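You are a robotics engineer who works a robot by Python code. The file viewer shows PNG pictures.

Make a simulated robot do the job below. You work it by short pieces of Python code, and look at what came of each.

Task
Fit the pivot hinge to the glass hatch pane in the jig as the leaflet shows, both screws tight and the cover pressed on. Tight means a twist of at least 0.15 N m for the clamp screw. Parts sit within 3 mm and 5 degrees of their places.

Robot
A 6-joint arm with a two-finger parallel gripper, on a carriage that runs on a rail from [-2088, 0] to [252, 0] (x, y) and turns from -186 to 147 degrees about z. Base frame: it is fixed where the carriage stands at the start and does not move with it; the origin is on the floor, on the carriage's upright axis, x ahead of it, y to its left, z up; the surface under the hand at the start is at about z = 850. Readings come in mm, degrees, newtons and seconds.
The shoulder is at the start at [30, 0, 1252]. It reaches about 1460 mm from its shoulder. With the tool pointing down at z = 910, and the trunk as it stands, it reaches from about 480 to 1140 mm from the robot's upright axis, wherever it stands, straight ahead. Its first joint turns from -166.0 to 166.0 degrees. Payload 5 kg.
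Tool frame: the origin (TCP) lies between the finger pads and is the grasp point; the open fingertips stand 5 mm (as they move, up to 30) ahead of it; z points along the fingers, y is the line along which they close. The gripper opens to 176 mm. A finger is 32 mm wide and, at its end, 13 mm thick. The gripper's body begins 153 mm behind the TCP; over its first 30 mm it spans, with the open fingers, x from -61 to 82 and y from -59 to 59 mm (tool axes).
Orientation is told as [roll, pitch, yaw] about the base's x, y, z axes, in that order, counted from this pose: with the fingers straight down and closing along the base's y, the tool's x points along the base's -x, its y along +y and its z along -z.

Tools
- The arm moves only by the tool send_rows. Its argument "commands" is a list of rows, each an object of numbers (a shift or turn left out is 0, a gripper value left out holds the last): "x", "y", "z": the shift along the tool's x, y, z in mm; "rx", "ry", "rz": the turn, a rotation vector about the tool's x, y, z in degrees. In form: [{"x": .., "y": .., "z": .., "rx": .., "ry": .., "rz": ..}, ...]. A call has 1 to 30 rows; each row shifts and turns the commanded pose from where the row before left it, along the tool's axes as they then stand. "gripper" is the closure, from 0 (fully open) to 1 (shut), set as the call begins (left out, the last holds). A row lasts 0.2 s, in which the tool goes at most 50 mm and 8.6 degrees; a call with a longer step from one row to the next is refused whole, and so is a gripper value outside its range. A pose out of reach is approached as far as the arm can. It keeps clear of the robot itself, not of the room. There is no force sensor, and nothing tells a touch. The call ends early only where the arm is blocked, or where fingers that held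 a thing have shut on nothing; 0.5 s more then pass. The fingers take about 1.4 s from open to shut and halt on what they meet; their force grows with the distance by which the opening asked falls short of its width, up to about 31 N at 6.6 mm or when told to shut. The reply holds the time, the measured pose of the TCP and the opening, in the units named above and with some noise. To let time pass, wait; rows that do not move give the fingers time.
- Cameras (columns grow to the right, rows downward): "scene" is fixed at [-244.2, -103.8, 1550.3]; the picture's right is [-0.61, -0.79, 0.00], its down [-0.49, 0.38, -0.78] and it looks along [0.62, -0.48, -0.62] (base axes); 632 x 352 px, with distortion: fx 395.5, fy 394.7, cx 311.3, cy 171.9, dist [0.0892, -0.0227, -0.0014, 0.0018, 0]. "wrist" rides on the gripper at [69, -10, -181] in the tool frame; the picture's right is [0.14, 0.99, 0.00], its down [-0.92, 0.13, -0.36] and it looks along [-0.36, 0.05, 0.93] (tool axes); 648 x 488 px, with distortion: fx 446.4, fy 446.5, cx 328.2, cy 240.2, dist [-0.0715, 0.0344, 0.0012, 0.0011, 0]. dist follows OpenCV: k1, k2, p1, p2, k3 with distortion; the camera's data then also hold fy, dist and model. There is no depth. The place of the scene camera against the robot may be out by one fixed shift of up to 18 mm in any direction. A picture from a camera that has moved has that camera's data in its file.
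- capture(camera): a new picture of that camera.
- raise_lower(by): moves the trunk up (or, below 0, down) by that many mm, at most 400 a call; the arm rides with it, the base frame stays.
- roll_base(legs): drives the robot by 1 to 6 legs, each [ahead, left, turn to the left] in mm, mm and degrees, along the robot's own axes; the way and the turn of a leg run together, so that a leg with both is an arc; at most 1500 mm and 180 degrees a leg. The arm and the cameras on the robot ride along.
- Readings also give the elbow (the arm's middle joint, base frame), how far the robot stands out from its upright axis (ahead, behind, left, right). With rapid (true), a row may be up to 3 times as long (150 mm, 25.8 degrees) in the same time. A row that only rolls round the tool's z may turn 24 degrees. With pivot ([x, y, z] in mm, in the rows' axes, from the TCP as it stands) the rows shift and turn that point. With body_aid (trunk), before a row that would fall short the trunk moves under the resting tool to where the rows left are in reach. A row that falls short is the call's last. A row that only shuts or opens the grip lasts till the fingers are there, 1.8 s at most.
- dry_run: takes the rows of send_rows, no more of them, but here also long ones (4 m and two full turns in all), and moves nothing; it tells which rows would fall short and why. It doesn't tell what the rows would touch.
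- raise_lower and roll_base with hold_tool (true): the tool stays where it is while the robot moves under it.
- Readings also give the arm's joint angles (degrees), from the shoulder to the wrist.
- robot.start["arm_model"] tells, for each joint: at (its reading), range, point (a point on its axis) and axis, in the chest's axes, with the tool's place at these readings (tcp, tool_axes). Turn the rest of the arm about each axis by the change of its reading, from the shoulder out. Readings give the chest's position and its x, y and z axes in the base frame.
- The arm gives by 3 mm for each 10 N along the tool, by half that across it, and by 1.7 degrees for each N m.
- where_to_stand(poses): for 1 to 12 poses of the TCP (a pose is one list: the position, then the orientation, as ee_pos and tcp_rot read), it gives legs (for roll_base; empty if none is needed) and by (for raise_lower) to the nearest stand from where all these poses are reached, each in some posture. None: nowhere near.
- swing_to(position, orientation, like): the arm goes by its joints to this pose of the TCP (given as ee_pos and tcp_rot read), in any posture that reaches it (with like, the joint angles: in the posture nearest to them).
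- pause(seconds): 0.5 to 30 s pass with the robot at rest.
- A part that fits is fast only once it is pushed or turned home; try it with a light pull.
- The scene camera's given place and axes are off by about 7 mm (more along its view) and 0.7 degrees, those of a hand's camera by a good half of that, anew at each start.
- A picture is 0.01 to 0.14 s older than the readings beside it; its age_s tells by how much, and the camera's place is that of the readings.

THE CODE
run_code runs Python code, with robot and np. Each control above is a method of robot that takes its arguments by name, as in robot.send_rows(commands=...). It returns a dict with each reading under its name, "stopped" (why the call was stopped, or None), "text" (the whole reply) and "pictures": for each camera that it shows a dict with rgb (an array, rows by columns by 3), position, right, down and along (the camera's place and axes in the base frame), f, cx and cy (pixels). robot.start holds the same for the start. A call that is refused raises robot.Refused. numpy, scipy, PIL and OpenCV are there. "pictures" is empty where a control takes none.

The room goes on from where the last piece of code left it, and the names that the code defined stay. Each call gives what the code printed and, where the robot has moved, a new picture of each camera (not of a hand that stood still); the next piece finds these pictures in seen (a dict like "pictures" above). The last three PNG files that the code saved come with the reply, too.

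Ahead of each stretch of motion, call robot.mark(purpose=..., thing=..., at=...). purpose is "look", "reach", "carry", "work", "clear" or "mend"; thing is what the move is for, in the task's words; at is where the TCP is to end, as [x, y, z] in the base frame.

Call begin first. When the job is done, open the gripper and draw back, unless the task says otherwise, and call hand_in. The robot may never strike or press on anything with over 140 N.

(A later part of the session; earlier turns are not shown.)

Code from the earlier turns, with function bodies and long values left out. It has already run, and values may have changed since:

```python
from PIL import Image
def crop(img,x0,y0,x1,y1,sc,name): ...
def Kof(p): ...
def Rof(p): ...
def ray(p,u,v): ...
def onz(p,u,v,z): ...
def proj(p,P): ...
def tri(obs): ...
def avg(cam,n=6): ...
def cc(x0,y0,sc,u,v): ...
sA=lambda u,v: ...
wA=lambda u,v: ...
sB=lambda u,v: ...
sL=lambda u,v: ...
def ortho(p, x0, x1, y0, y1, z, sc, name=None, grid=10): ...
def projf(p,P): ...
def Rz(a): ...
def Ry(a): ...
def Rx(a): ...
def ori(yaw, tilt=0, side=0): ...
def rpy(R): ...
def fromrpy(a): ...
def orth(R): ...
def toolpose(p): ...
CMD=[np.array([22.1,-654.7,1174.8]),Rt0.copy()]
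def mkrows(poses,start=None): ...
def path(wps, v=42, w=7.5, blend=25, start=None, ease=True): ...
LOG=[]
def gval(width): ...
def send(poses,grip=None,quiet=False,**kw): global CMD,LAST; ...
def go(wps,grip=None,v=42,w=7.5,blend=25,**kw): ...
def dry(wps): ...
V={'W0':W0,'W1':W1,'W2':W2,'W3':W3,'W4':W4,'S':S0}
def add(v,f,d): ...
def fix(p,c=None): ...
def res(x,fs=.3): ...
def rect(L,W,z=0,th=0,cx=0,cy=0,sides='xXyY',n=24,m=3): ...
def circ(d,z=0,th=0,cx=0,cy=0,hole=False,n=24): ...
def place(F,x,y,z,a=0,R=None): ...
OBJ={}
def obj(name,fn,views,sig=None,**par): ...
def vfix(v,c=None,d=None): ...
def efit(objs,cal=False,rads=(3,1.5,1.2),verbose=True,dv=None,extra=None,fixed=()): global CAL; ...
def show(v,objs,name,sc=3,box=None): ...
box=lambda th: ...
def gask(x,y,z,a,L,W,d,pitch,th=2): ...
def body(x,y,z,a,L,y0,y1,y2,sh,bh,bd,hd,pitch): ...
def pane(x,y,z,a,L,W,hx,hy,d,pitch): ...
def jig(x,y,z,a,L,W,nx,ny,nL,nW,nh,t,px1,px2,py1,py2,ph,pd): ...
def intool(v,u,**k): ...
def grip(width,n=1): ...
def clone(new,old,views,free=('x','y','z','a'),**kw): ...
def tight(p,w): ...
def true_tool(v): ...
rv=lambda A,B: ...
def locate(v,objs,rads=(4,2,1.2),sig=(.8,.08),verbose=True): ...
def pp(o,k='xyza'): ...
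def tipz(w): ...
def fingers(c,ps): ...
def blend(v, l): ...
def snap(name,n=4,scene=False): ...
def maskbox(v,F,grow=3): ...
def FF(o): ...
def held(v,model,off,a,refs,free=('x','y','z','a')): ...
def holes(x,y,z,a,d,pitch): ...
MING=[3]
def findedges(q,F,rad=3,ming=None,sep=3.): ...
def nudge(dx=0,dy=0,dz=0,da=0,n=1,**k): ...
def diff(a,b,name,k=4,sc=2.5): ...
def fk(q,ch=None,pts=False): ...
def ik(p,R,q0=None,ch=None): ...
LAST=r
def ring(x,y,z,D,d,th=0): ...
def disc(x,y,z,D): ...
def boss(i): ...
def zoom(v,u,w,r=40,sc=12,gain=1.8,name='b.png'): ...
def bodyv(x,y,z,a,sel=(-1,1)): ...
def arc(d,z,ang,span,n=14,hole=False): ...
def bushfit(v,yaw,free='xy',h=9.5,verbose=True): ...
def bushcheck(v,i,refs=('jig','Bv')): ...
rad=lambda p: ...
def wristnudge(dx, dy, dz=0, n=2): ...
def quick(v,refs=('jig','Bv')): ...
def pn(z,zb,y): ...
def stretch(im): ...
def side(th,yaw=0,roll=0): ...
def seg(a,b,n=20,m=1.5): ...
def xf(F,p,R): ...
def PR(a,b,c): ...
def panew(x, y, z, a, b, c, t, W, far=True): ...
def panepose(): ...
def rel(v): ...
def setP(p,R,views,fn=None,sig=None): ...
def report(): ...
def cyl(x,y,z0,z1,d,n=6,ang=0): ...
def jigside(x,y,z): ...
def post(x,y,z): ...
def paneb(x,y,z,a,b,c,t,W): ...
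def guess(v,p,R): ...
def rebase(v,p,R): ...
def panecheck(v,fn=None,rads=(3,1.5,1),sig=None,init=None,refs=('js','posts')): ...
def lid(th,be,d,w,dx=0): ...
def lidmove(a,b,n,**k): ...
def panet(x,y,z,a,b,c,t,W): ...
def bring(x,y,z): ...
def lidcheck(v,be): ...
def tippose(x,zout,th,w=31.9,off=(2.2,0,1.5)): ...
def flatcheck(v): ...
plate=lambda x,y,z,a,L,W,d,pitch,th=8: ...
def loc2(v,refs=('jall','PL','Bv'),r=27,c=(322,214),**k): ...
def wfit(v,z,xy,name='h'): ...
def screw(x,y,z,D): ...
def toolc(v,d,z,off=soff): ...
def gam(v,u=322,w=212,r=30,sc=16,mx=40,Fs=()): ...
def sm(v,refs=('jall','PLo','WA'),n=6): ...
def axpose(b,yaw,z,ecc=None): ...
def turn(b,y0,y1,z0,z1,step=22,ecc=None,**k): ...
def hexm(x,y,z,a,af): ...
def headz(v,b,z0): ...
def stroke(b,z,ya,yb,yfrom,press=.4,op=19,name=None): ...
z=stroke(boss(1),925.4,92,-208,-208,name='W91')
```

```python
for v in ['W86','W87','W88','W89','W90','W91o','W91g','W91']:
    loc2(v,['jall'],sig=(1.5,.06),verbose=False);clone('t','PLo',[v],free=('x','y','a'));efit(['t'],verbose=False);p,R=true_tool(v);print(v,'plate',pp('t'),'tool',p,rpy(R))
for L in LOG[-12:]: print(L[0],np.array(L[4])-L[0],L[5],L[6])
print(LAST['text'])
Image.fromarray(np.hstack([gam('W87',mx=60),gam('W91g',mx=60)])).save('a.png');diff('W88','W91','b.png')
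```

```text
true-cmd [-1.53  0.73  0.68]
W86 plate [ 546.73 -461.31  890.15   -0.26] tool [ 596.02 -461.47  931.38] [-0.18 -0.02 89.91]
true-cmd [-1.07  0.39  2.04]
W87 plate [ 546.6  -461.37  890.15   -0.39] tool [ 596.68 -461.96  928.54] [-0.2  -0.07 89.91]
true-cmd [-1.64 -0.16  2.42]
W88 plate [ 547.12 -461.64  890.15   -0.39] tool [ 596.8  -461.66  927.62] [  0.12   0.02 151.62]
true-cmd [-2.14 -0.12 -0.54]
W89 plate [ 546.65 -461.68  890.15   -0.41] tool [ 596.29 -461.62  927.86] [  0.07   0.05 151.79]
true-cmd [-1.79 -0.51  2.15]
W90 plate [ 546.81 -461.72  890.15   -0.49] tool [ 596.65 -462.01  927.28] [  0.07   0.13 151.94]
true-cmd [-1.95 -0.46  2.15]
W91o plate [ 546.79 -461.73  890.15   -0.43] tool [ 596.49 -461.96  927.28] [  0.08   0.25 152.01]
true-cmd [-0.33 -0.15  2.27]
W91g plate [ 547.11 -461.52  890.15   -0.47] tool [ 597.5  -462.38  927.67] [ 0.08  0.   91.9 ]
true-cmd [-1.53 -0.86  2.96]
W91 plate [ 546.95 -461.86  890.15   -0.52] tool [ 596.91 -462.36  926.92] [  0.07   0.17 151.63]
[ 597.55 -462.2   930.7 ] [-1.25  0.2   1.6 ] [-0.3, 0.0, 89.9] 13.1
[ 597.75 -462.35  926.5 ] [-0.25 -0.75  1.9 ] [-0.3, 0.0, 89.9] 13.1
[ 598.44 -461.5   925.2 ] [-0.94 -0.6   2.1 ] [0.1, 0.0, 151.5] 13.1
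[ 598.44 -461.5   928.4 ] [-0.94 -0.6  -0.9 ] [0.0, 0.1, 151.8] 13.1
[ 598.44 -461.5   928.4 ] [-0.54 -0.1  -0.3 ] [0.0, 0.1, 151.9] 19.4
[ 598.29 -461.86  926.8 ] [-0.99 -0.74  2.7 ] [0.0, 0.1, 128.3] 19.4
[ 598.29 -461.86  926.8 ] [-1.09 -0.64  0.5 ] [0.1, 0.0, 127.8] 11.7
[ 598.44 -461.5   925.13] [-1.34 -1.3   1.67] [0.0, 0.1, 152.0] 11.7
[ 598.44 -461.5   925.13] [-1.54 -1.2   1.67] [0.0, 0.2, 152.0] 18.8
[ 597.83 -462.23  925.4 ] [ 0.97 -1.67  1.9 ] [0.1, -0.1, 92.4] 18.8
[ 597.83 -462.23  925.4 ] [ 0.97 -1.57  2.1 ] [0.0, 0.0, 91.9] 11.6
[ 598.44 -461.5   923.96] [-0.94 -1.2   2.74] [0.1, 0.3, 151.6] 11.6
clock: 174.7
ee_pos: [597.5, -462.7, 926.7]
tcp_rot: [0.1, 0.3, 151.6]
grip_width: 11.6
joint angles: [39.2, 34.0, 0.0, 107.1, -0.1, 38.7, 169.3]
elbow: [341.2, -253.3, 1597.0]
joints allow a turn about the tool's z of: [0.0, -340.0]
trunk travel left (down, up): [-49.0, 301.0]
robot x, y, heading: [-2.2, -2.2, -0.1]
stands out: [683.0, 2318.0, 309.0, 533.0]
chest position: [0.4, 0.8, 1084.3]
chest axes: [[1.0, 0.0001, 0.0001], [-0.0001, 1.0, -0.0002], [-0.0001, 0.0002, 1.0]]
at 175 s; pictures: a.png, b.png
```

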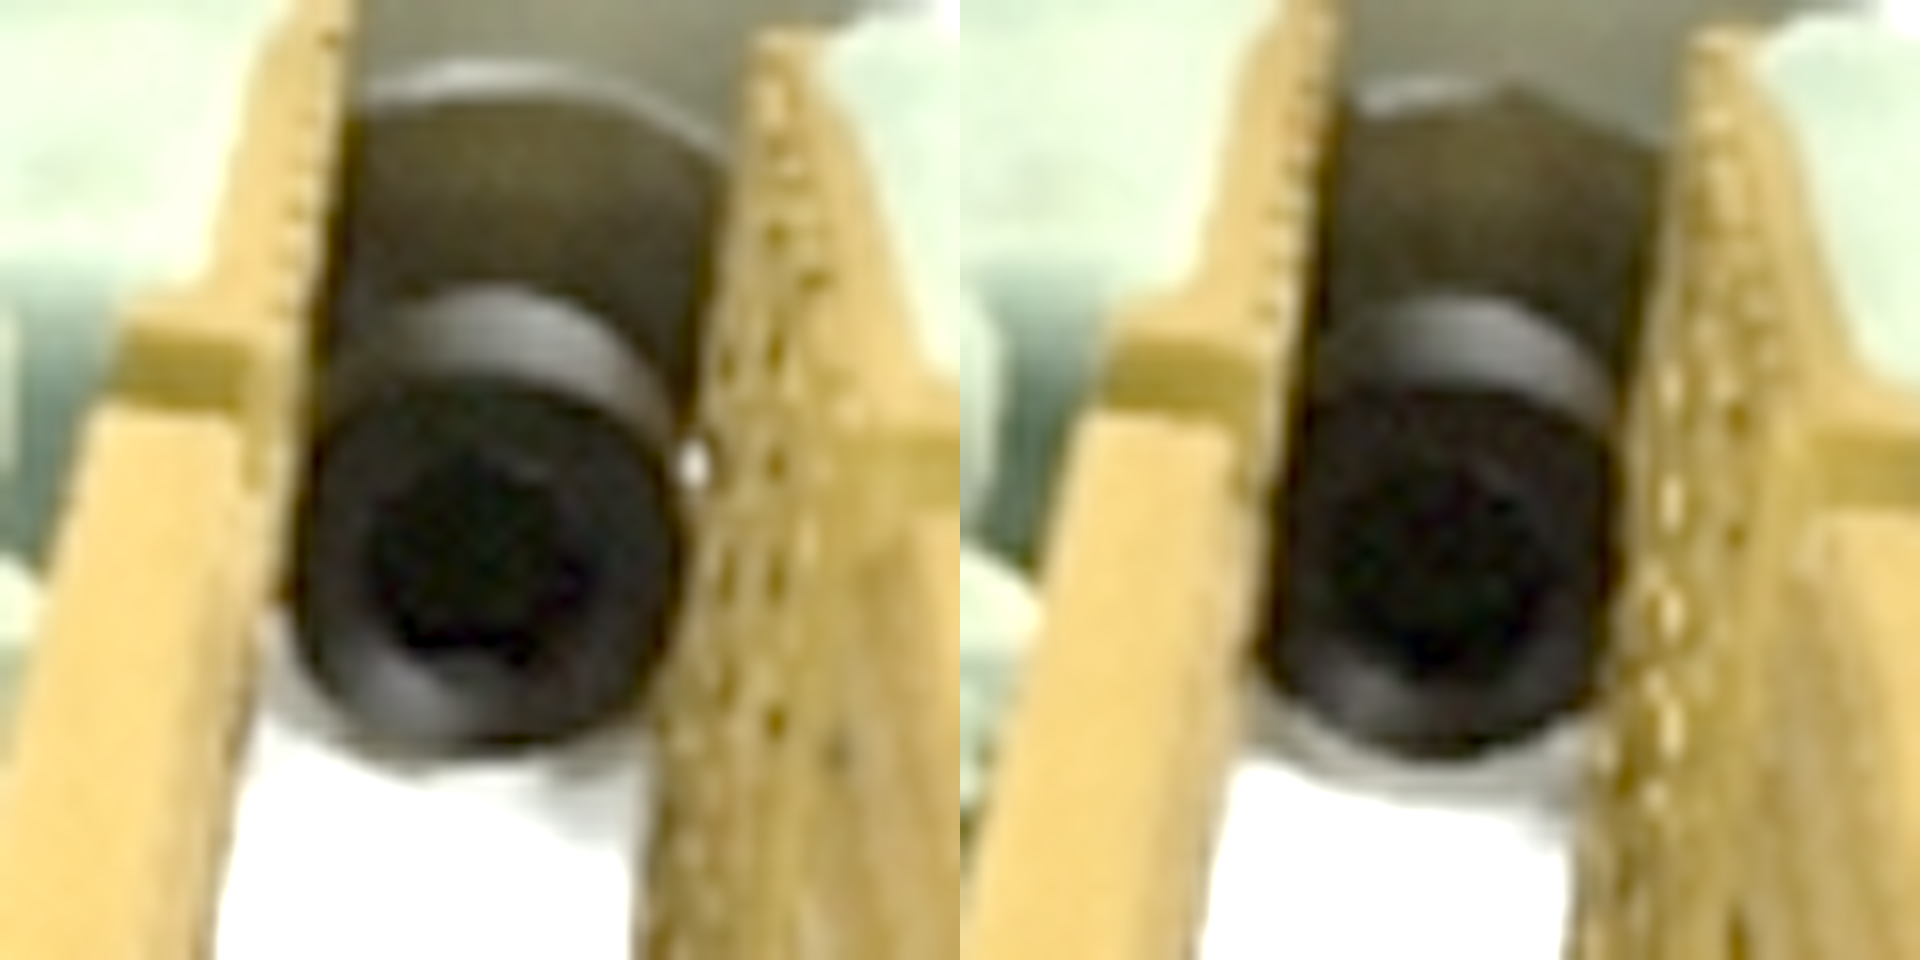

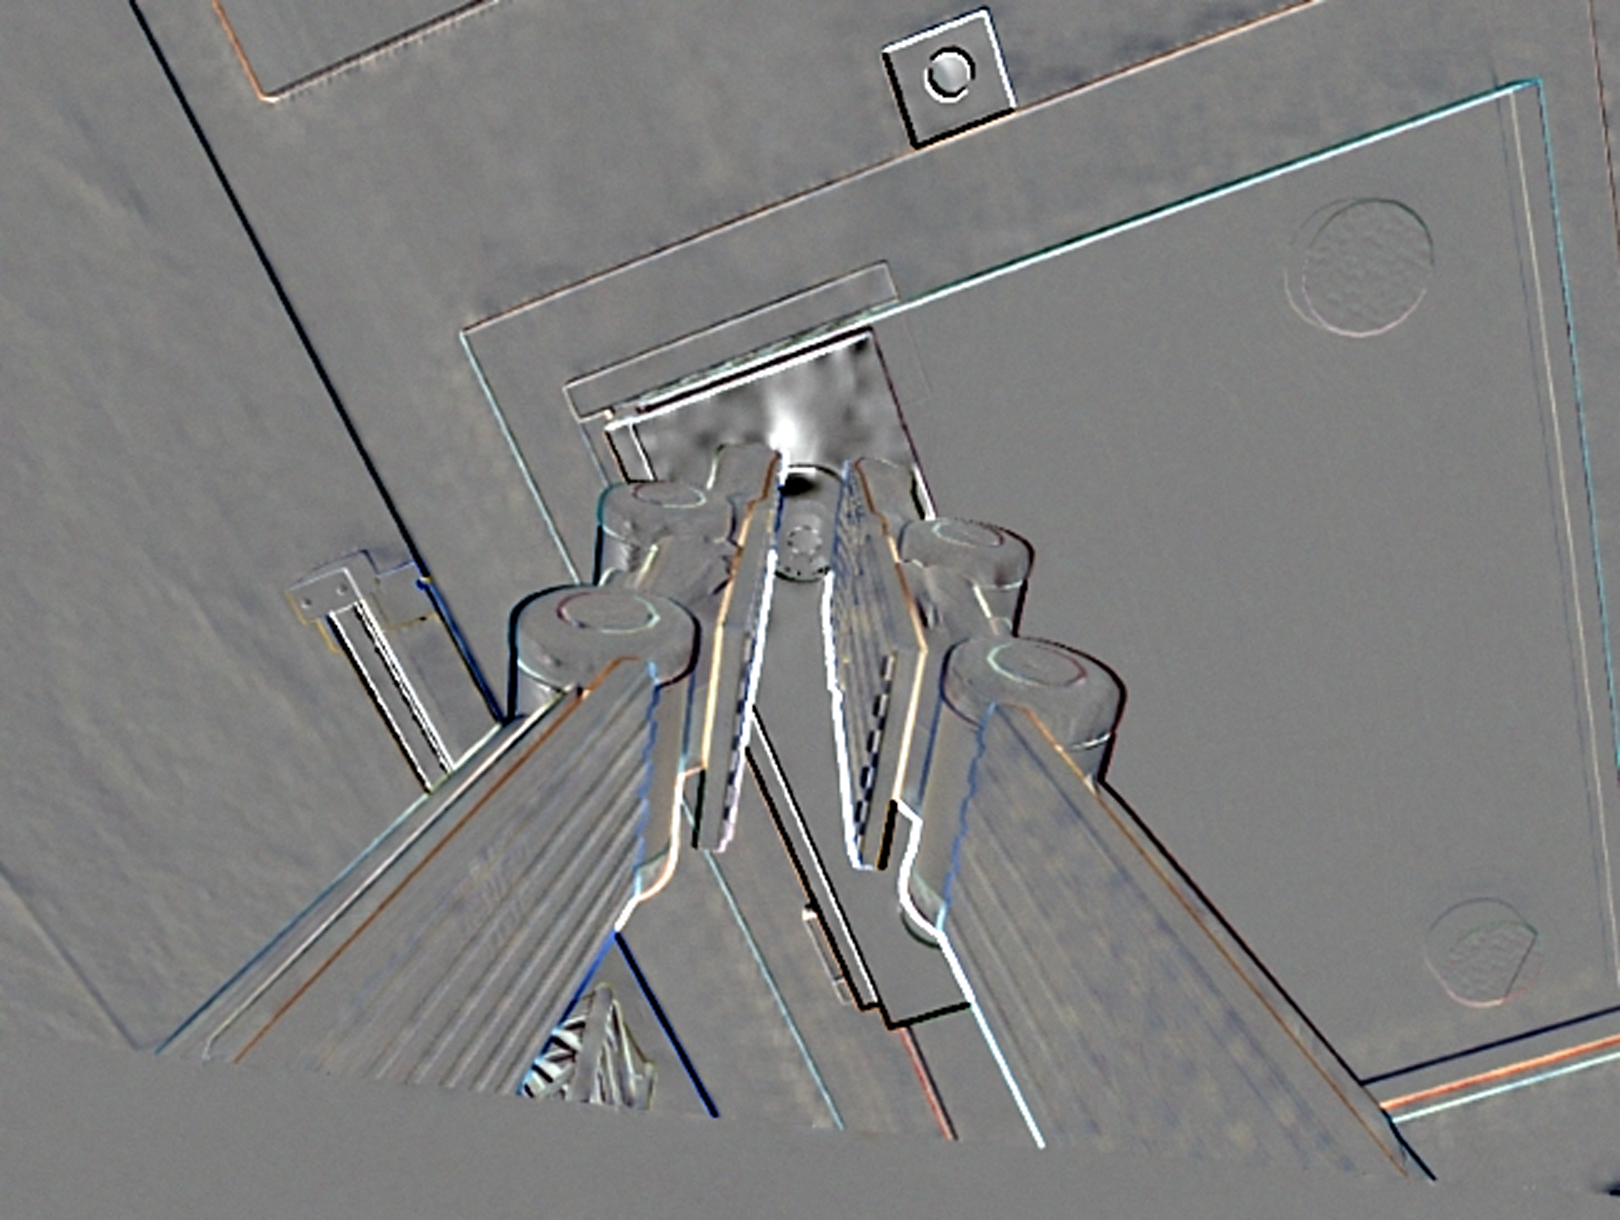

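```python
nudge(0,0,6.3,n=2)
snap('W92',n=6)
for v in ['W91','W92']:
    loc2(v,['jall'],sig=(1.5,.06),verbose=False);clone('t','PLo',[v],free=('x','y','a'));efit(['t'],verbose=False);p,R=true_tool(v);print(v,'plate',pp('t'),'tool',p,rpy(R))
Image.fromarray(np.hstack([gam('W91',mx=120),gam('W92',mx=120)])).save('a.png');diff('W91','W92','b.png')
```

```text
t 175.5 cmd [ 598.44 -461.5   930.26] [  0.   0. 152.] | dev [-3.34 -0.17 -1.52] [-0.1  -0.11 -0.13] | ee [596.8, -462.1, 929.2] [0.0, 0.1, 151.8] w 11.6 q [39.2, 33.9, 0.0, 107.0, 0.0, 38.9, 168.9]
true-cmd [-1.53 -0.86  2.96]
W91 plate [ 546.95 -461.86  890.15   -0.52] tool [ 596.91 -462.36  926.92] [  0.07   0.17 151.63]
true-cmd [-1.81 -0.83 -1.58]
W92 plate [ 546.57 -461.7   890.15   -0.58] tool [ 596.63 -462.33  928.68] [  0.03   0.11 151.91]
at 175 s; pictures: scene, wrist, a.png, b.png
```

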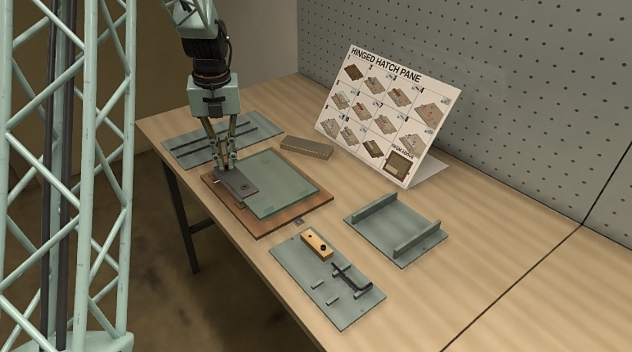

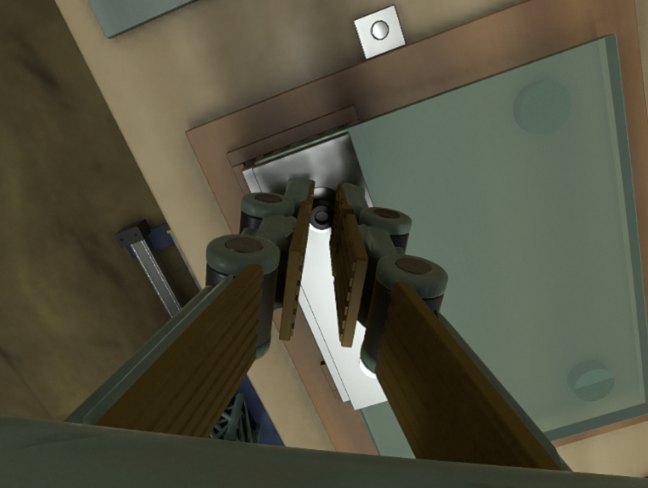

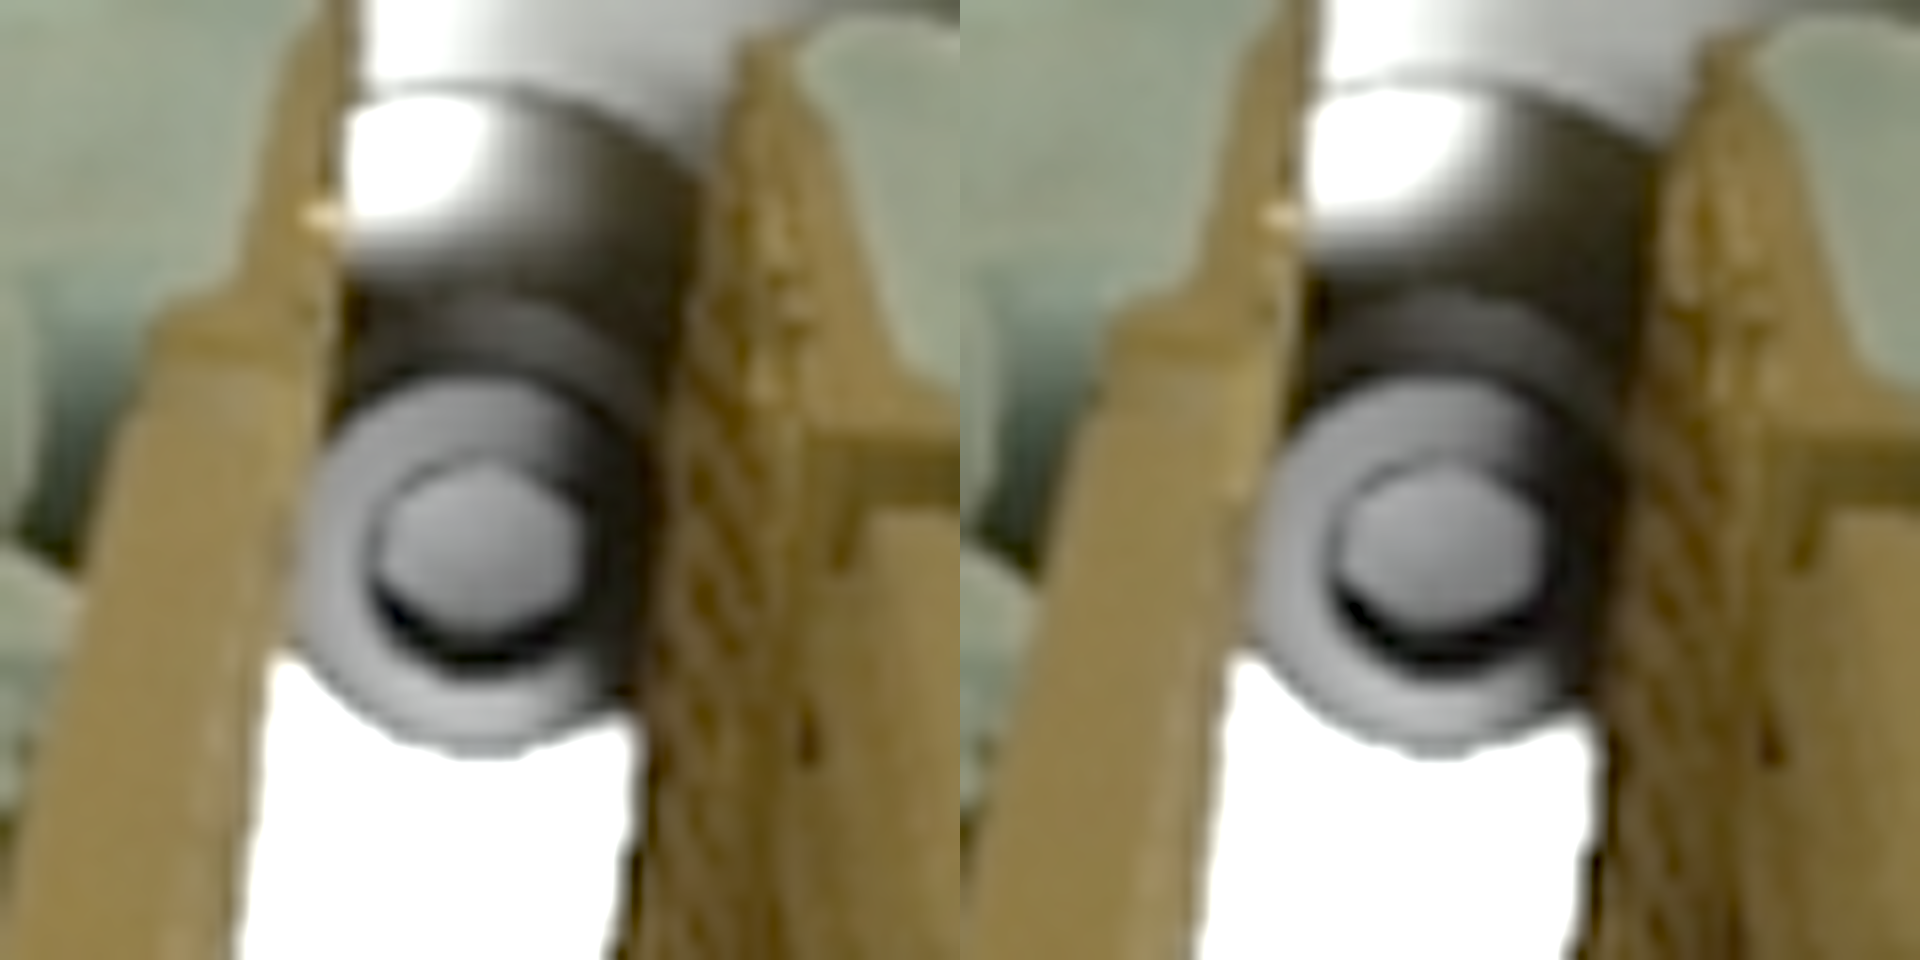

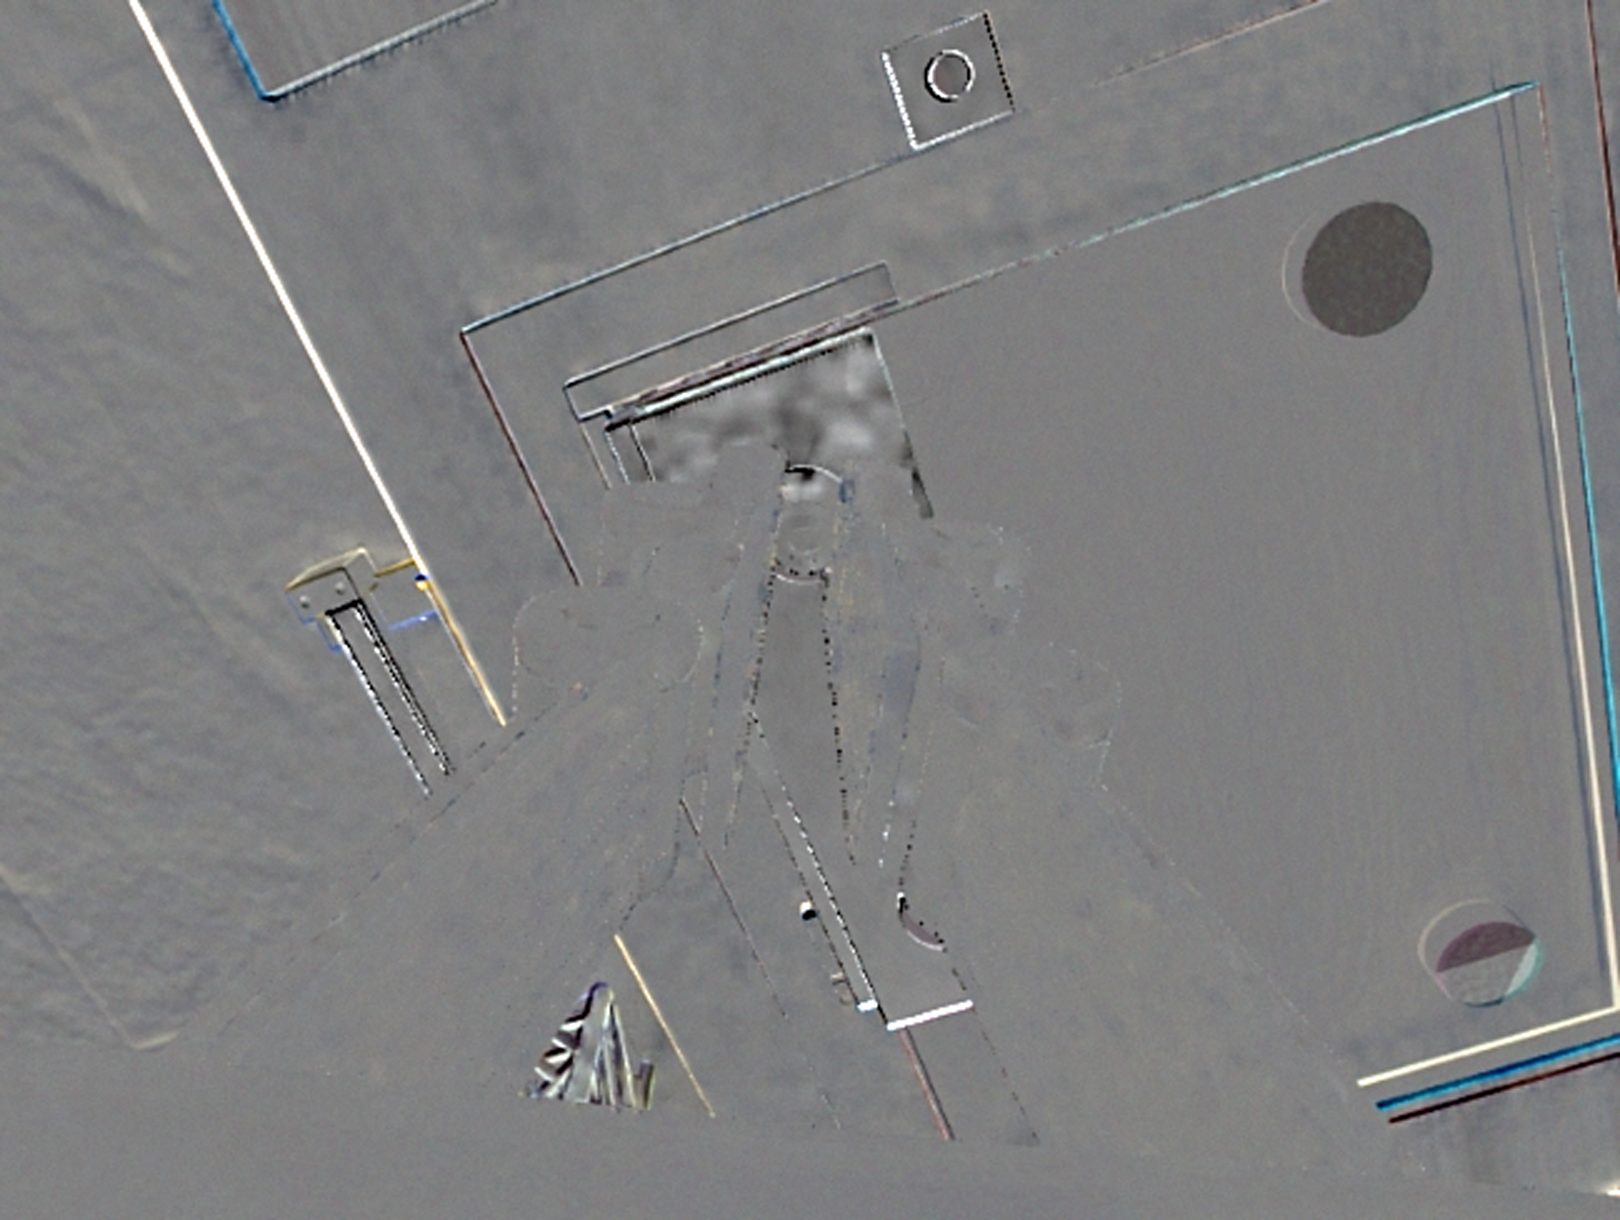

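```python
nudge(0,.2,-4.3,n=2)
def sm2(v,n=6):
    snap(v,n=n);loc2(v,['jall'],sig=(1.5,.06),verbose=False);clone('t','PLo',[v],free=('x','y','a'));efit(['t'],verbose=False);p,R=true_tool(v);print(v,'plate',pp('t'),'tool',p,rpy(R))
sm=sm2
b1=boss(1)+[0,.1,0]
z=stroke(b1,923.6,92,-208,-208,name='W93')
sm('W93')
Image.fromarray(np.hstack([gam('W93o',mx=120),gam('W93',mx=120)])).save('a.png');Image.fromarray(np.hstack([gam('W91g',mx=60),gam('W93g',mx=60)])).save('b.png')
```

```text
t 176.0 cmd [ 598.44 -461.3   925.96] [  0.   0. 152.] | dev [-0.84 -1.67  1.36] [-0.13 -0.12 -0.05] | ee [598.2, -462.1, 926.3] [0.0, 0.2, 151.8] w 11.6 q [39.2, 34.0, 0.0, 107.1, 0.0, 38.8, 168.9]
true-cmd [-1.55 -1.08  1.96]
W93o plate [ 546.98 -461.87  890.15   -0.48] tool [ 596.89 -462.38  927.92] [  0.08   0.21 151.96]
t 181.3 cmd [ 597.83 -462.13  923.6 ] [ 0.  0. 92.] | dev [-1.24  0.67  1.47] [ 0.24 -0.16  0.25] | ee [596.9, -462.4, 924.2] [-0.2, -0.2, 92.3] w 13.2 q [39.3, 34.2, 0.0, 107.1, 0.3, 38.8, -131.8]
true-cmd [-1.53 -0.04  0.97]
W93g plate [ 546.63 -461.63  890.15   -0.55] tool [ 596.3  -462.17  924.57] [-0.16 -0.22 92.24]
t 185.2 cmd [ 598.44 -461.4   922.16] [  0.   0. 152.] | dev [-2.23 -1.54  0.1 ] [0.06 0.11 0.11] | ee [598.5, -462.1, 922.7] [-0.2, -0.1, 152.1] w 13.2 q [39.2, 34.4, 0.0, 106.9, 0.1, 38.9, 168.6]
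true-cmd [-1.29 -1.37  1.43]
W93 plate [ 546.97 -461.95  890.15   -0.56] tool [ 597.15 -462.76  923.59] [ -0.05  -0.12 152.13]
at 185 s; pictures: scene, wrist, a.png, b.png
```

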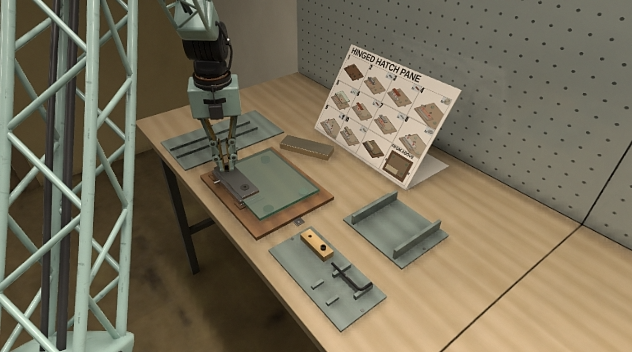

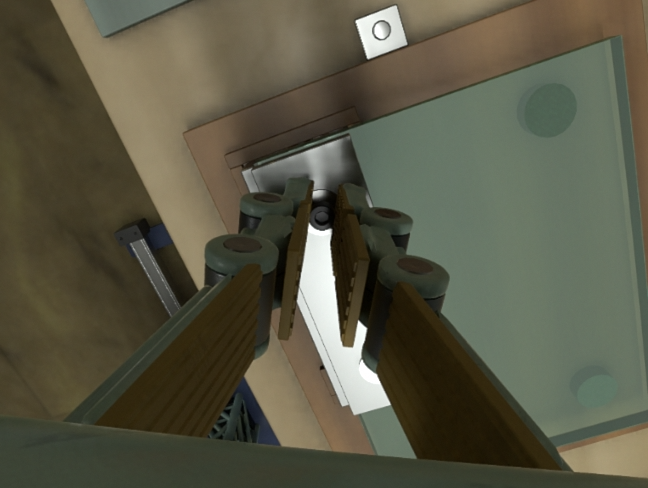

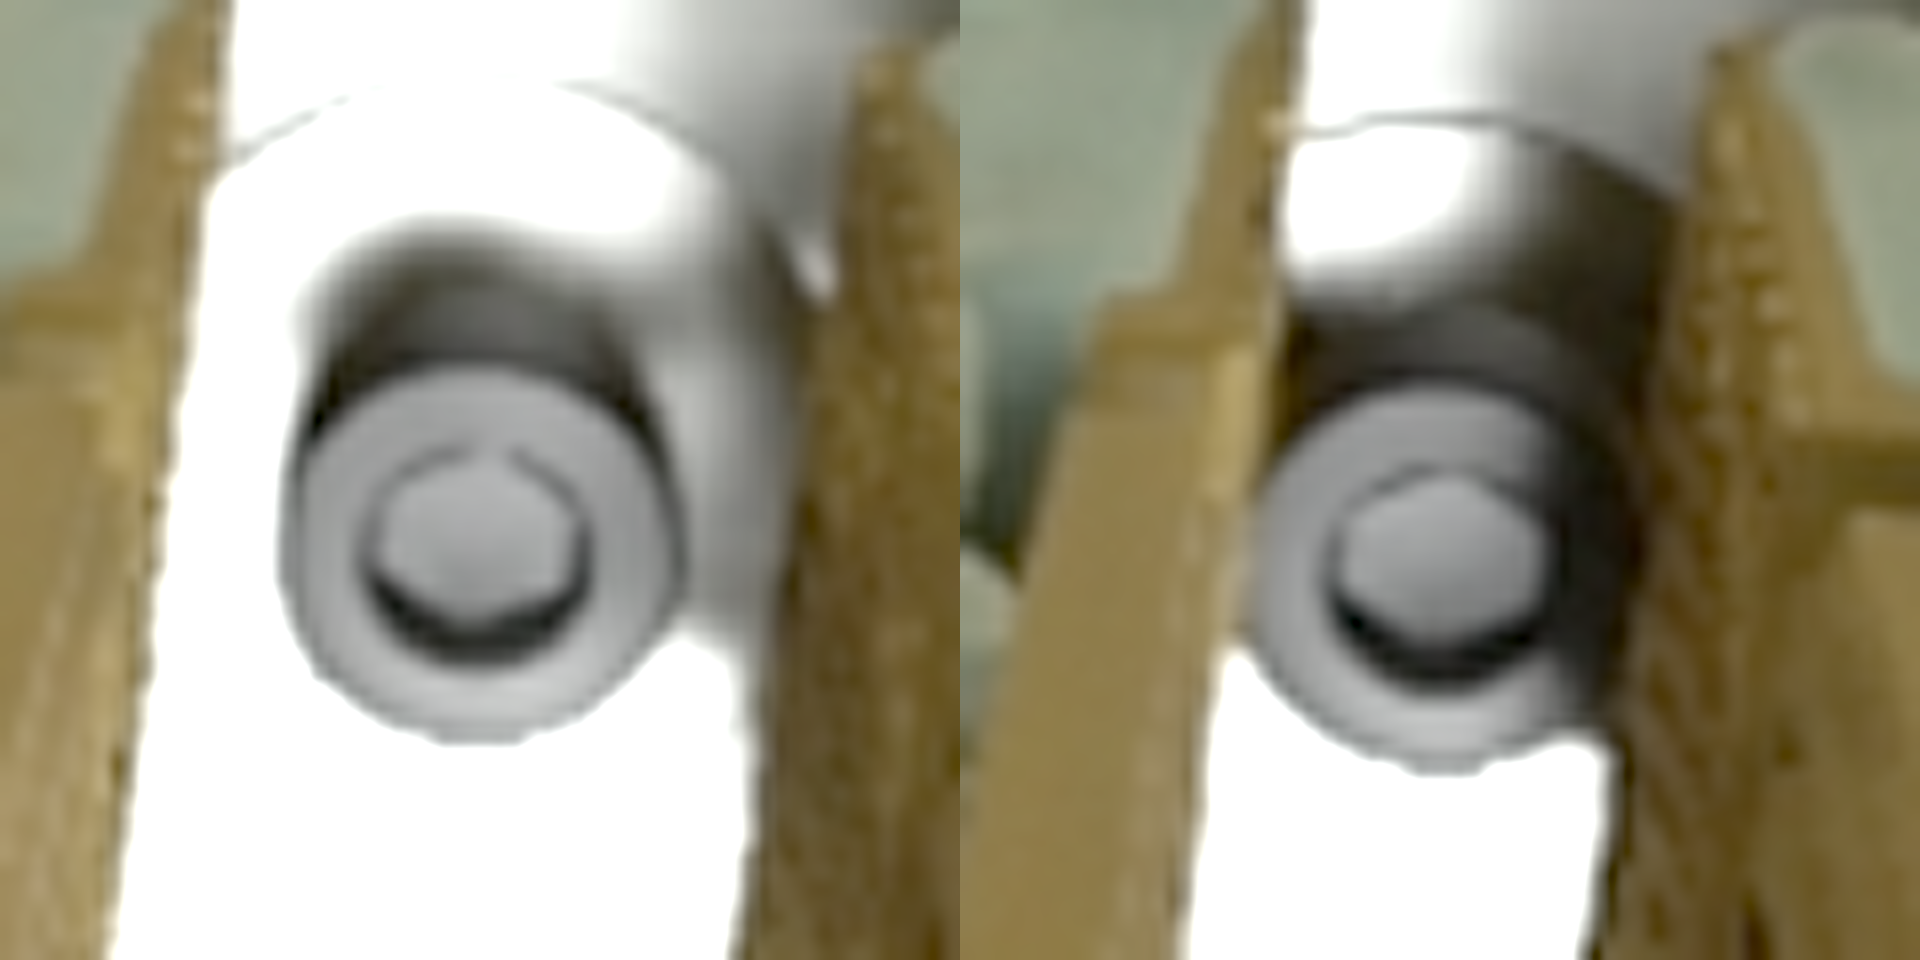

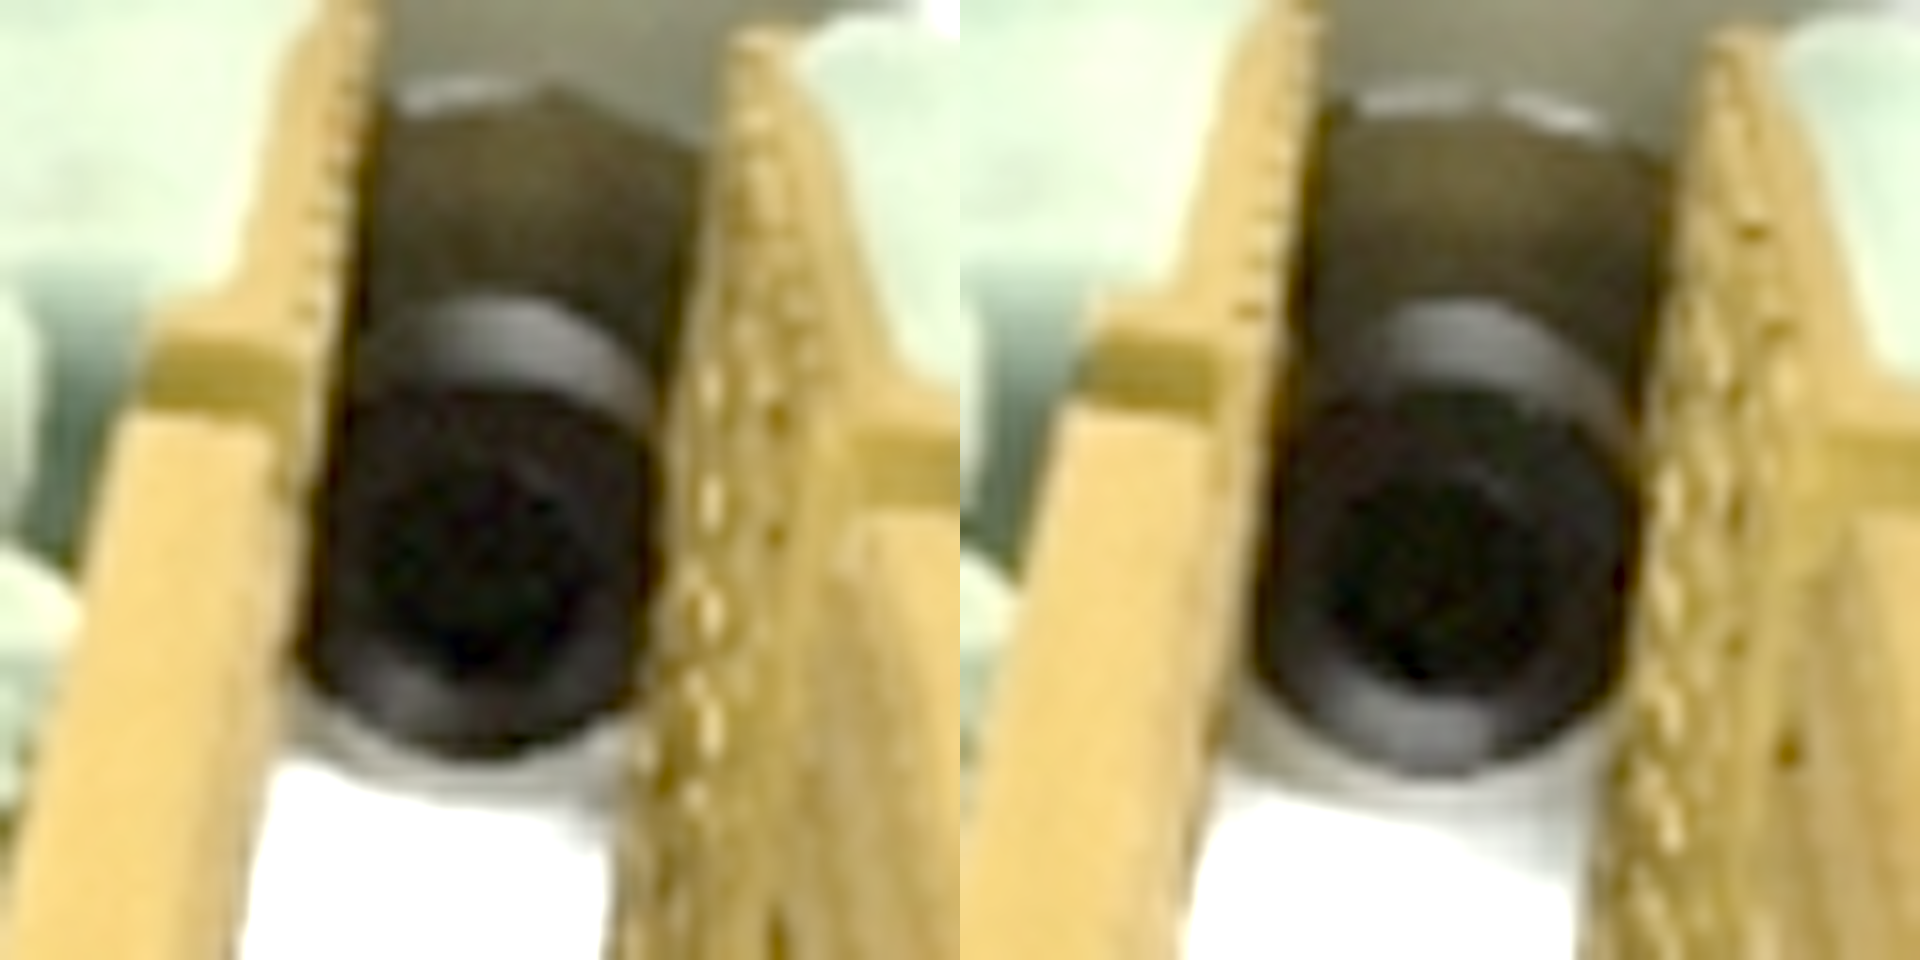

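```python
b1=boss(1)+[0,.3,0]
send([(CMD[0].copy(),CMD[1].copy())],grip=gval(18),quiet=True);sm('W94o')
send(turn(b1,-208,122,CMD[0][2],923.2,23.5),quiet=True)
r=grip(4);sm('W94g')
send(turn(b1,122,-148,923.1,922.3));sm('W94')
Image.fromarray(np.hstack([gam('W94g',mx=80),gam('W94',mx=80)])).save('a.png');Image.fromarray(gam('W94o',mx=120)).save('b.png')
```

```text
true-cmd [-1.24 -1.38  1.47]
W94o plate [ 546.99 -461.97  890.15   -0.54] tool [ 597.19 -462.77  923.63] [ -0.05  -0.13 152.17]
t 190.9 cmd [ 598.23 -461.64  923.2 ] [  0.   0. 122.] | dev [-1.84 -2.18 -0.46] [ 0.15 -0.01 -0.  ] | ee [597.2, -462.0, 923.4] [-0.1, 0.0, 122.0] w 13.3 q [39.3, 34.2, 0.0, 107.0, 0.2, 38.8, -161.5]
true-cmd [-1.81 -0.76  0.91]
W94g plate [ 546.29 -461.62  890.15   -0.62] tool [ 596.42 -462.4   924.11] [ -0.09  -0.09 122.01]
t 194.6 cmd [ 598.1  -460.31  922.3 ] [   0.    0. -148.] | dev [-1.26 -2.11  1.99] [-0.06  0.15  0.  ] | ee [597.7, -461.4, 922.9] [0.0, -0.1, -148.0] w 13.3 q [39.1, 34.3, 0.0, 107.1, -0.1, 38.7, 109.0]
true-cmd [-0.82 -1.82  1.54]
W94 plate [ 547.4  -461.77  890.15   -0.43] tool [ 597.28 -462.13  923.84] [  -0.02   -0.14 -148.  ]
at 195 s; pictures: scene, wrist, a.png, b.png
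```

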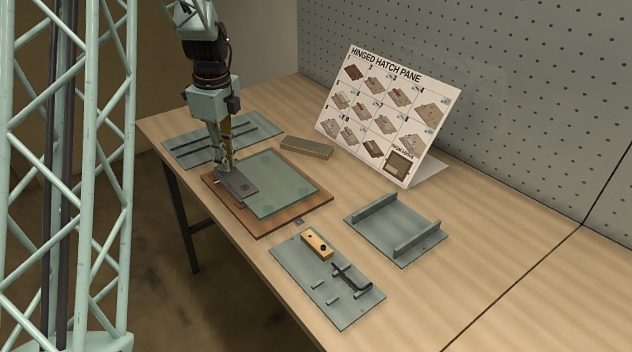

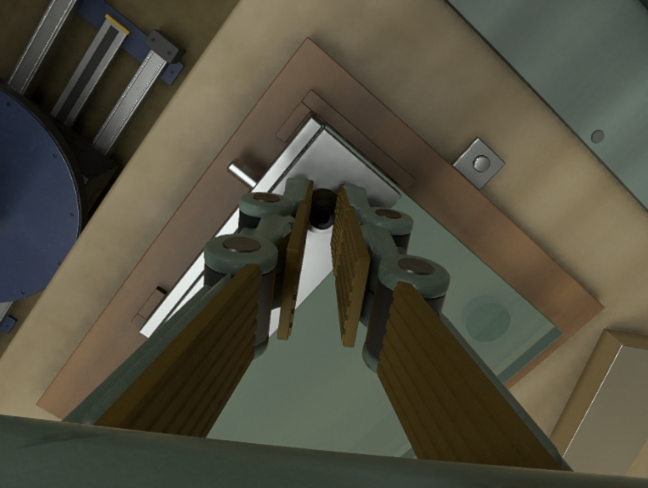

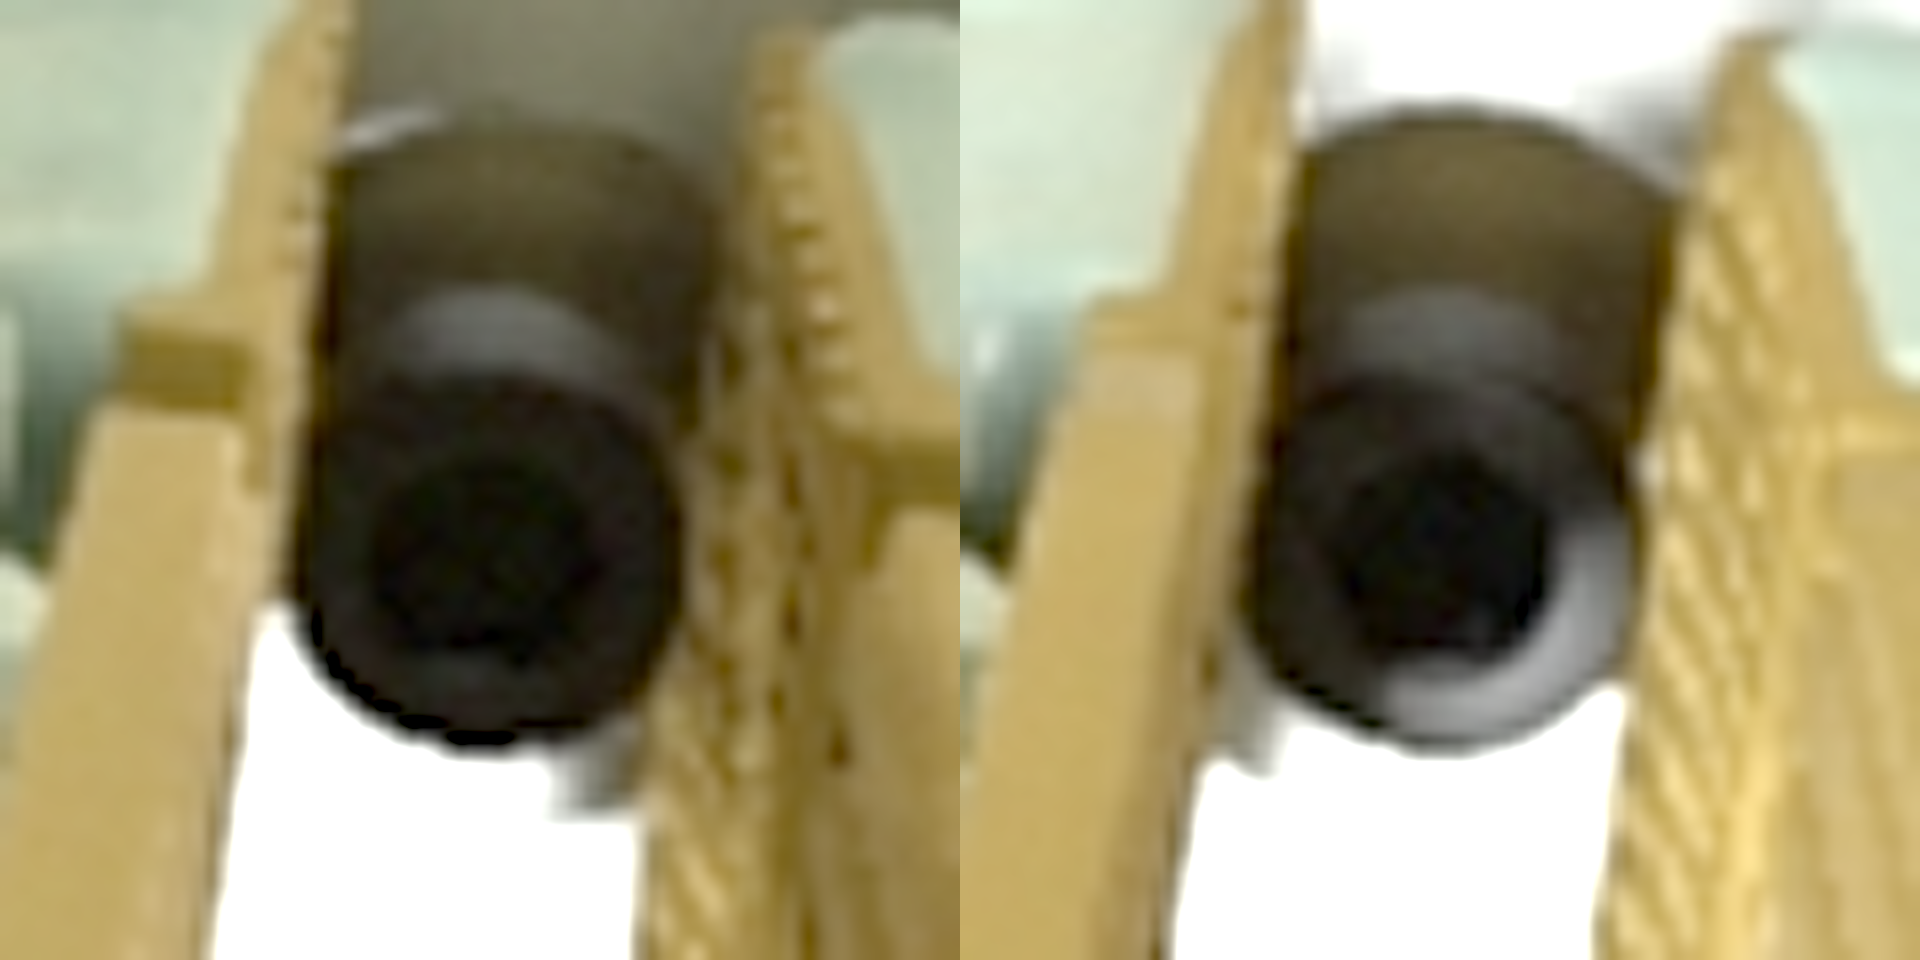

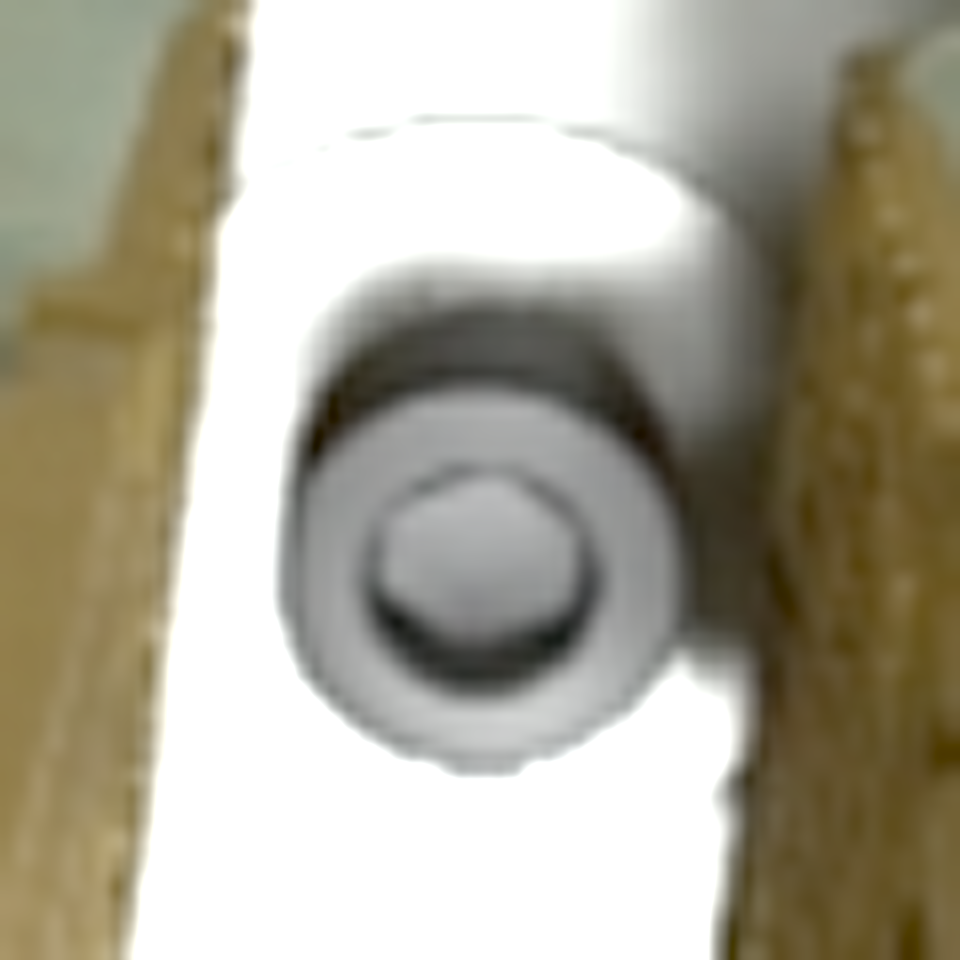

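```python
send(turn(b1,-148,-208,922.3,922.1));sm('W95')
Image.fromarray(np.hstack([gam('W93',mx=120),gam('W95',mx=120)])).save('a.png')
```

```text
t 195.8 cmd [ 598.44 -461.2   922.1 ] [  0.   0. 152.] | dev [-2.05 -0.98  2.14] [0.15 0.06 0.05] | ee [598.2, -462.1, 923.2] [0.1, 0.0, 151.9] w 13.3 q [39.2, 34.3, 0.0, 107.0, 0.0, 38.8, 168.8]
true-cmd [-1.65 -1.18  1.54]
W95 plate [ 547.02 -461.92  890.15   -0.56] tool [ 596.79 -462.38  923.64] [ -0.04  -0.08 152.03]
at 196 s; pictures: scene, wrist, a.png
```

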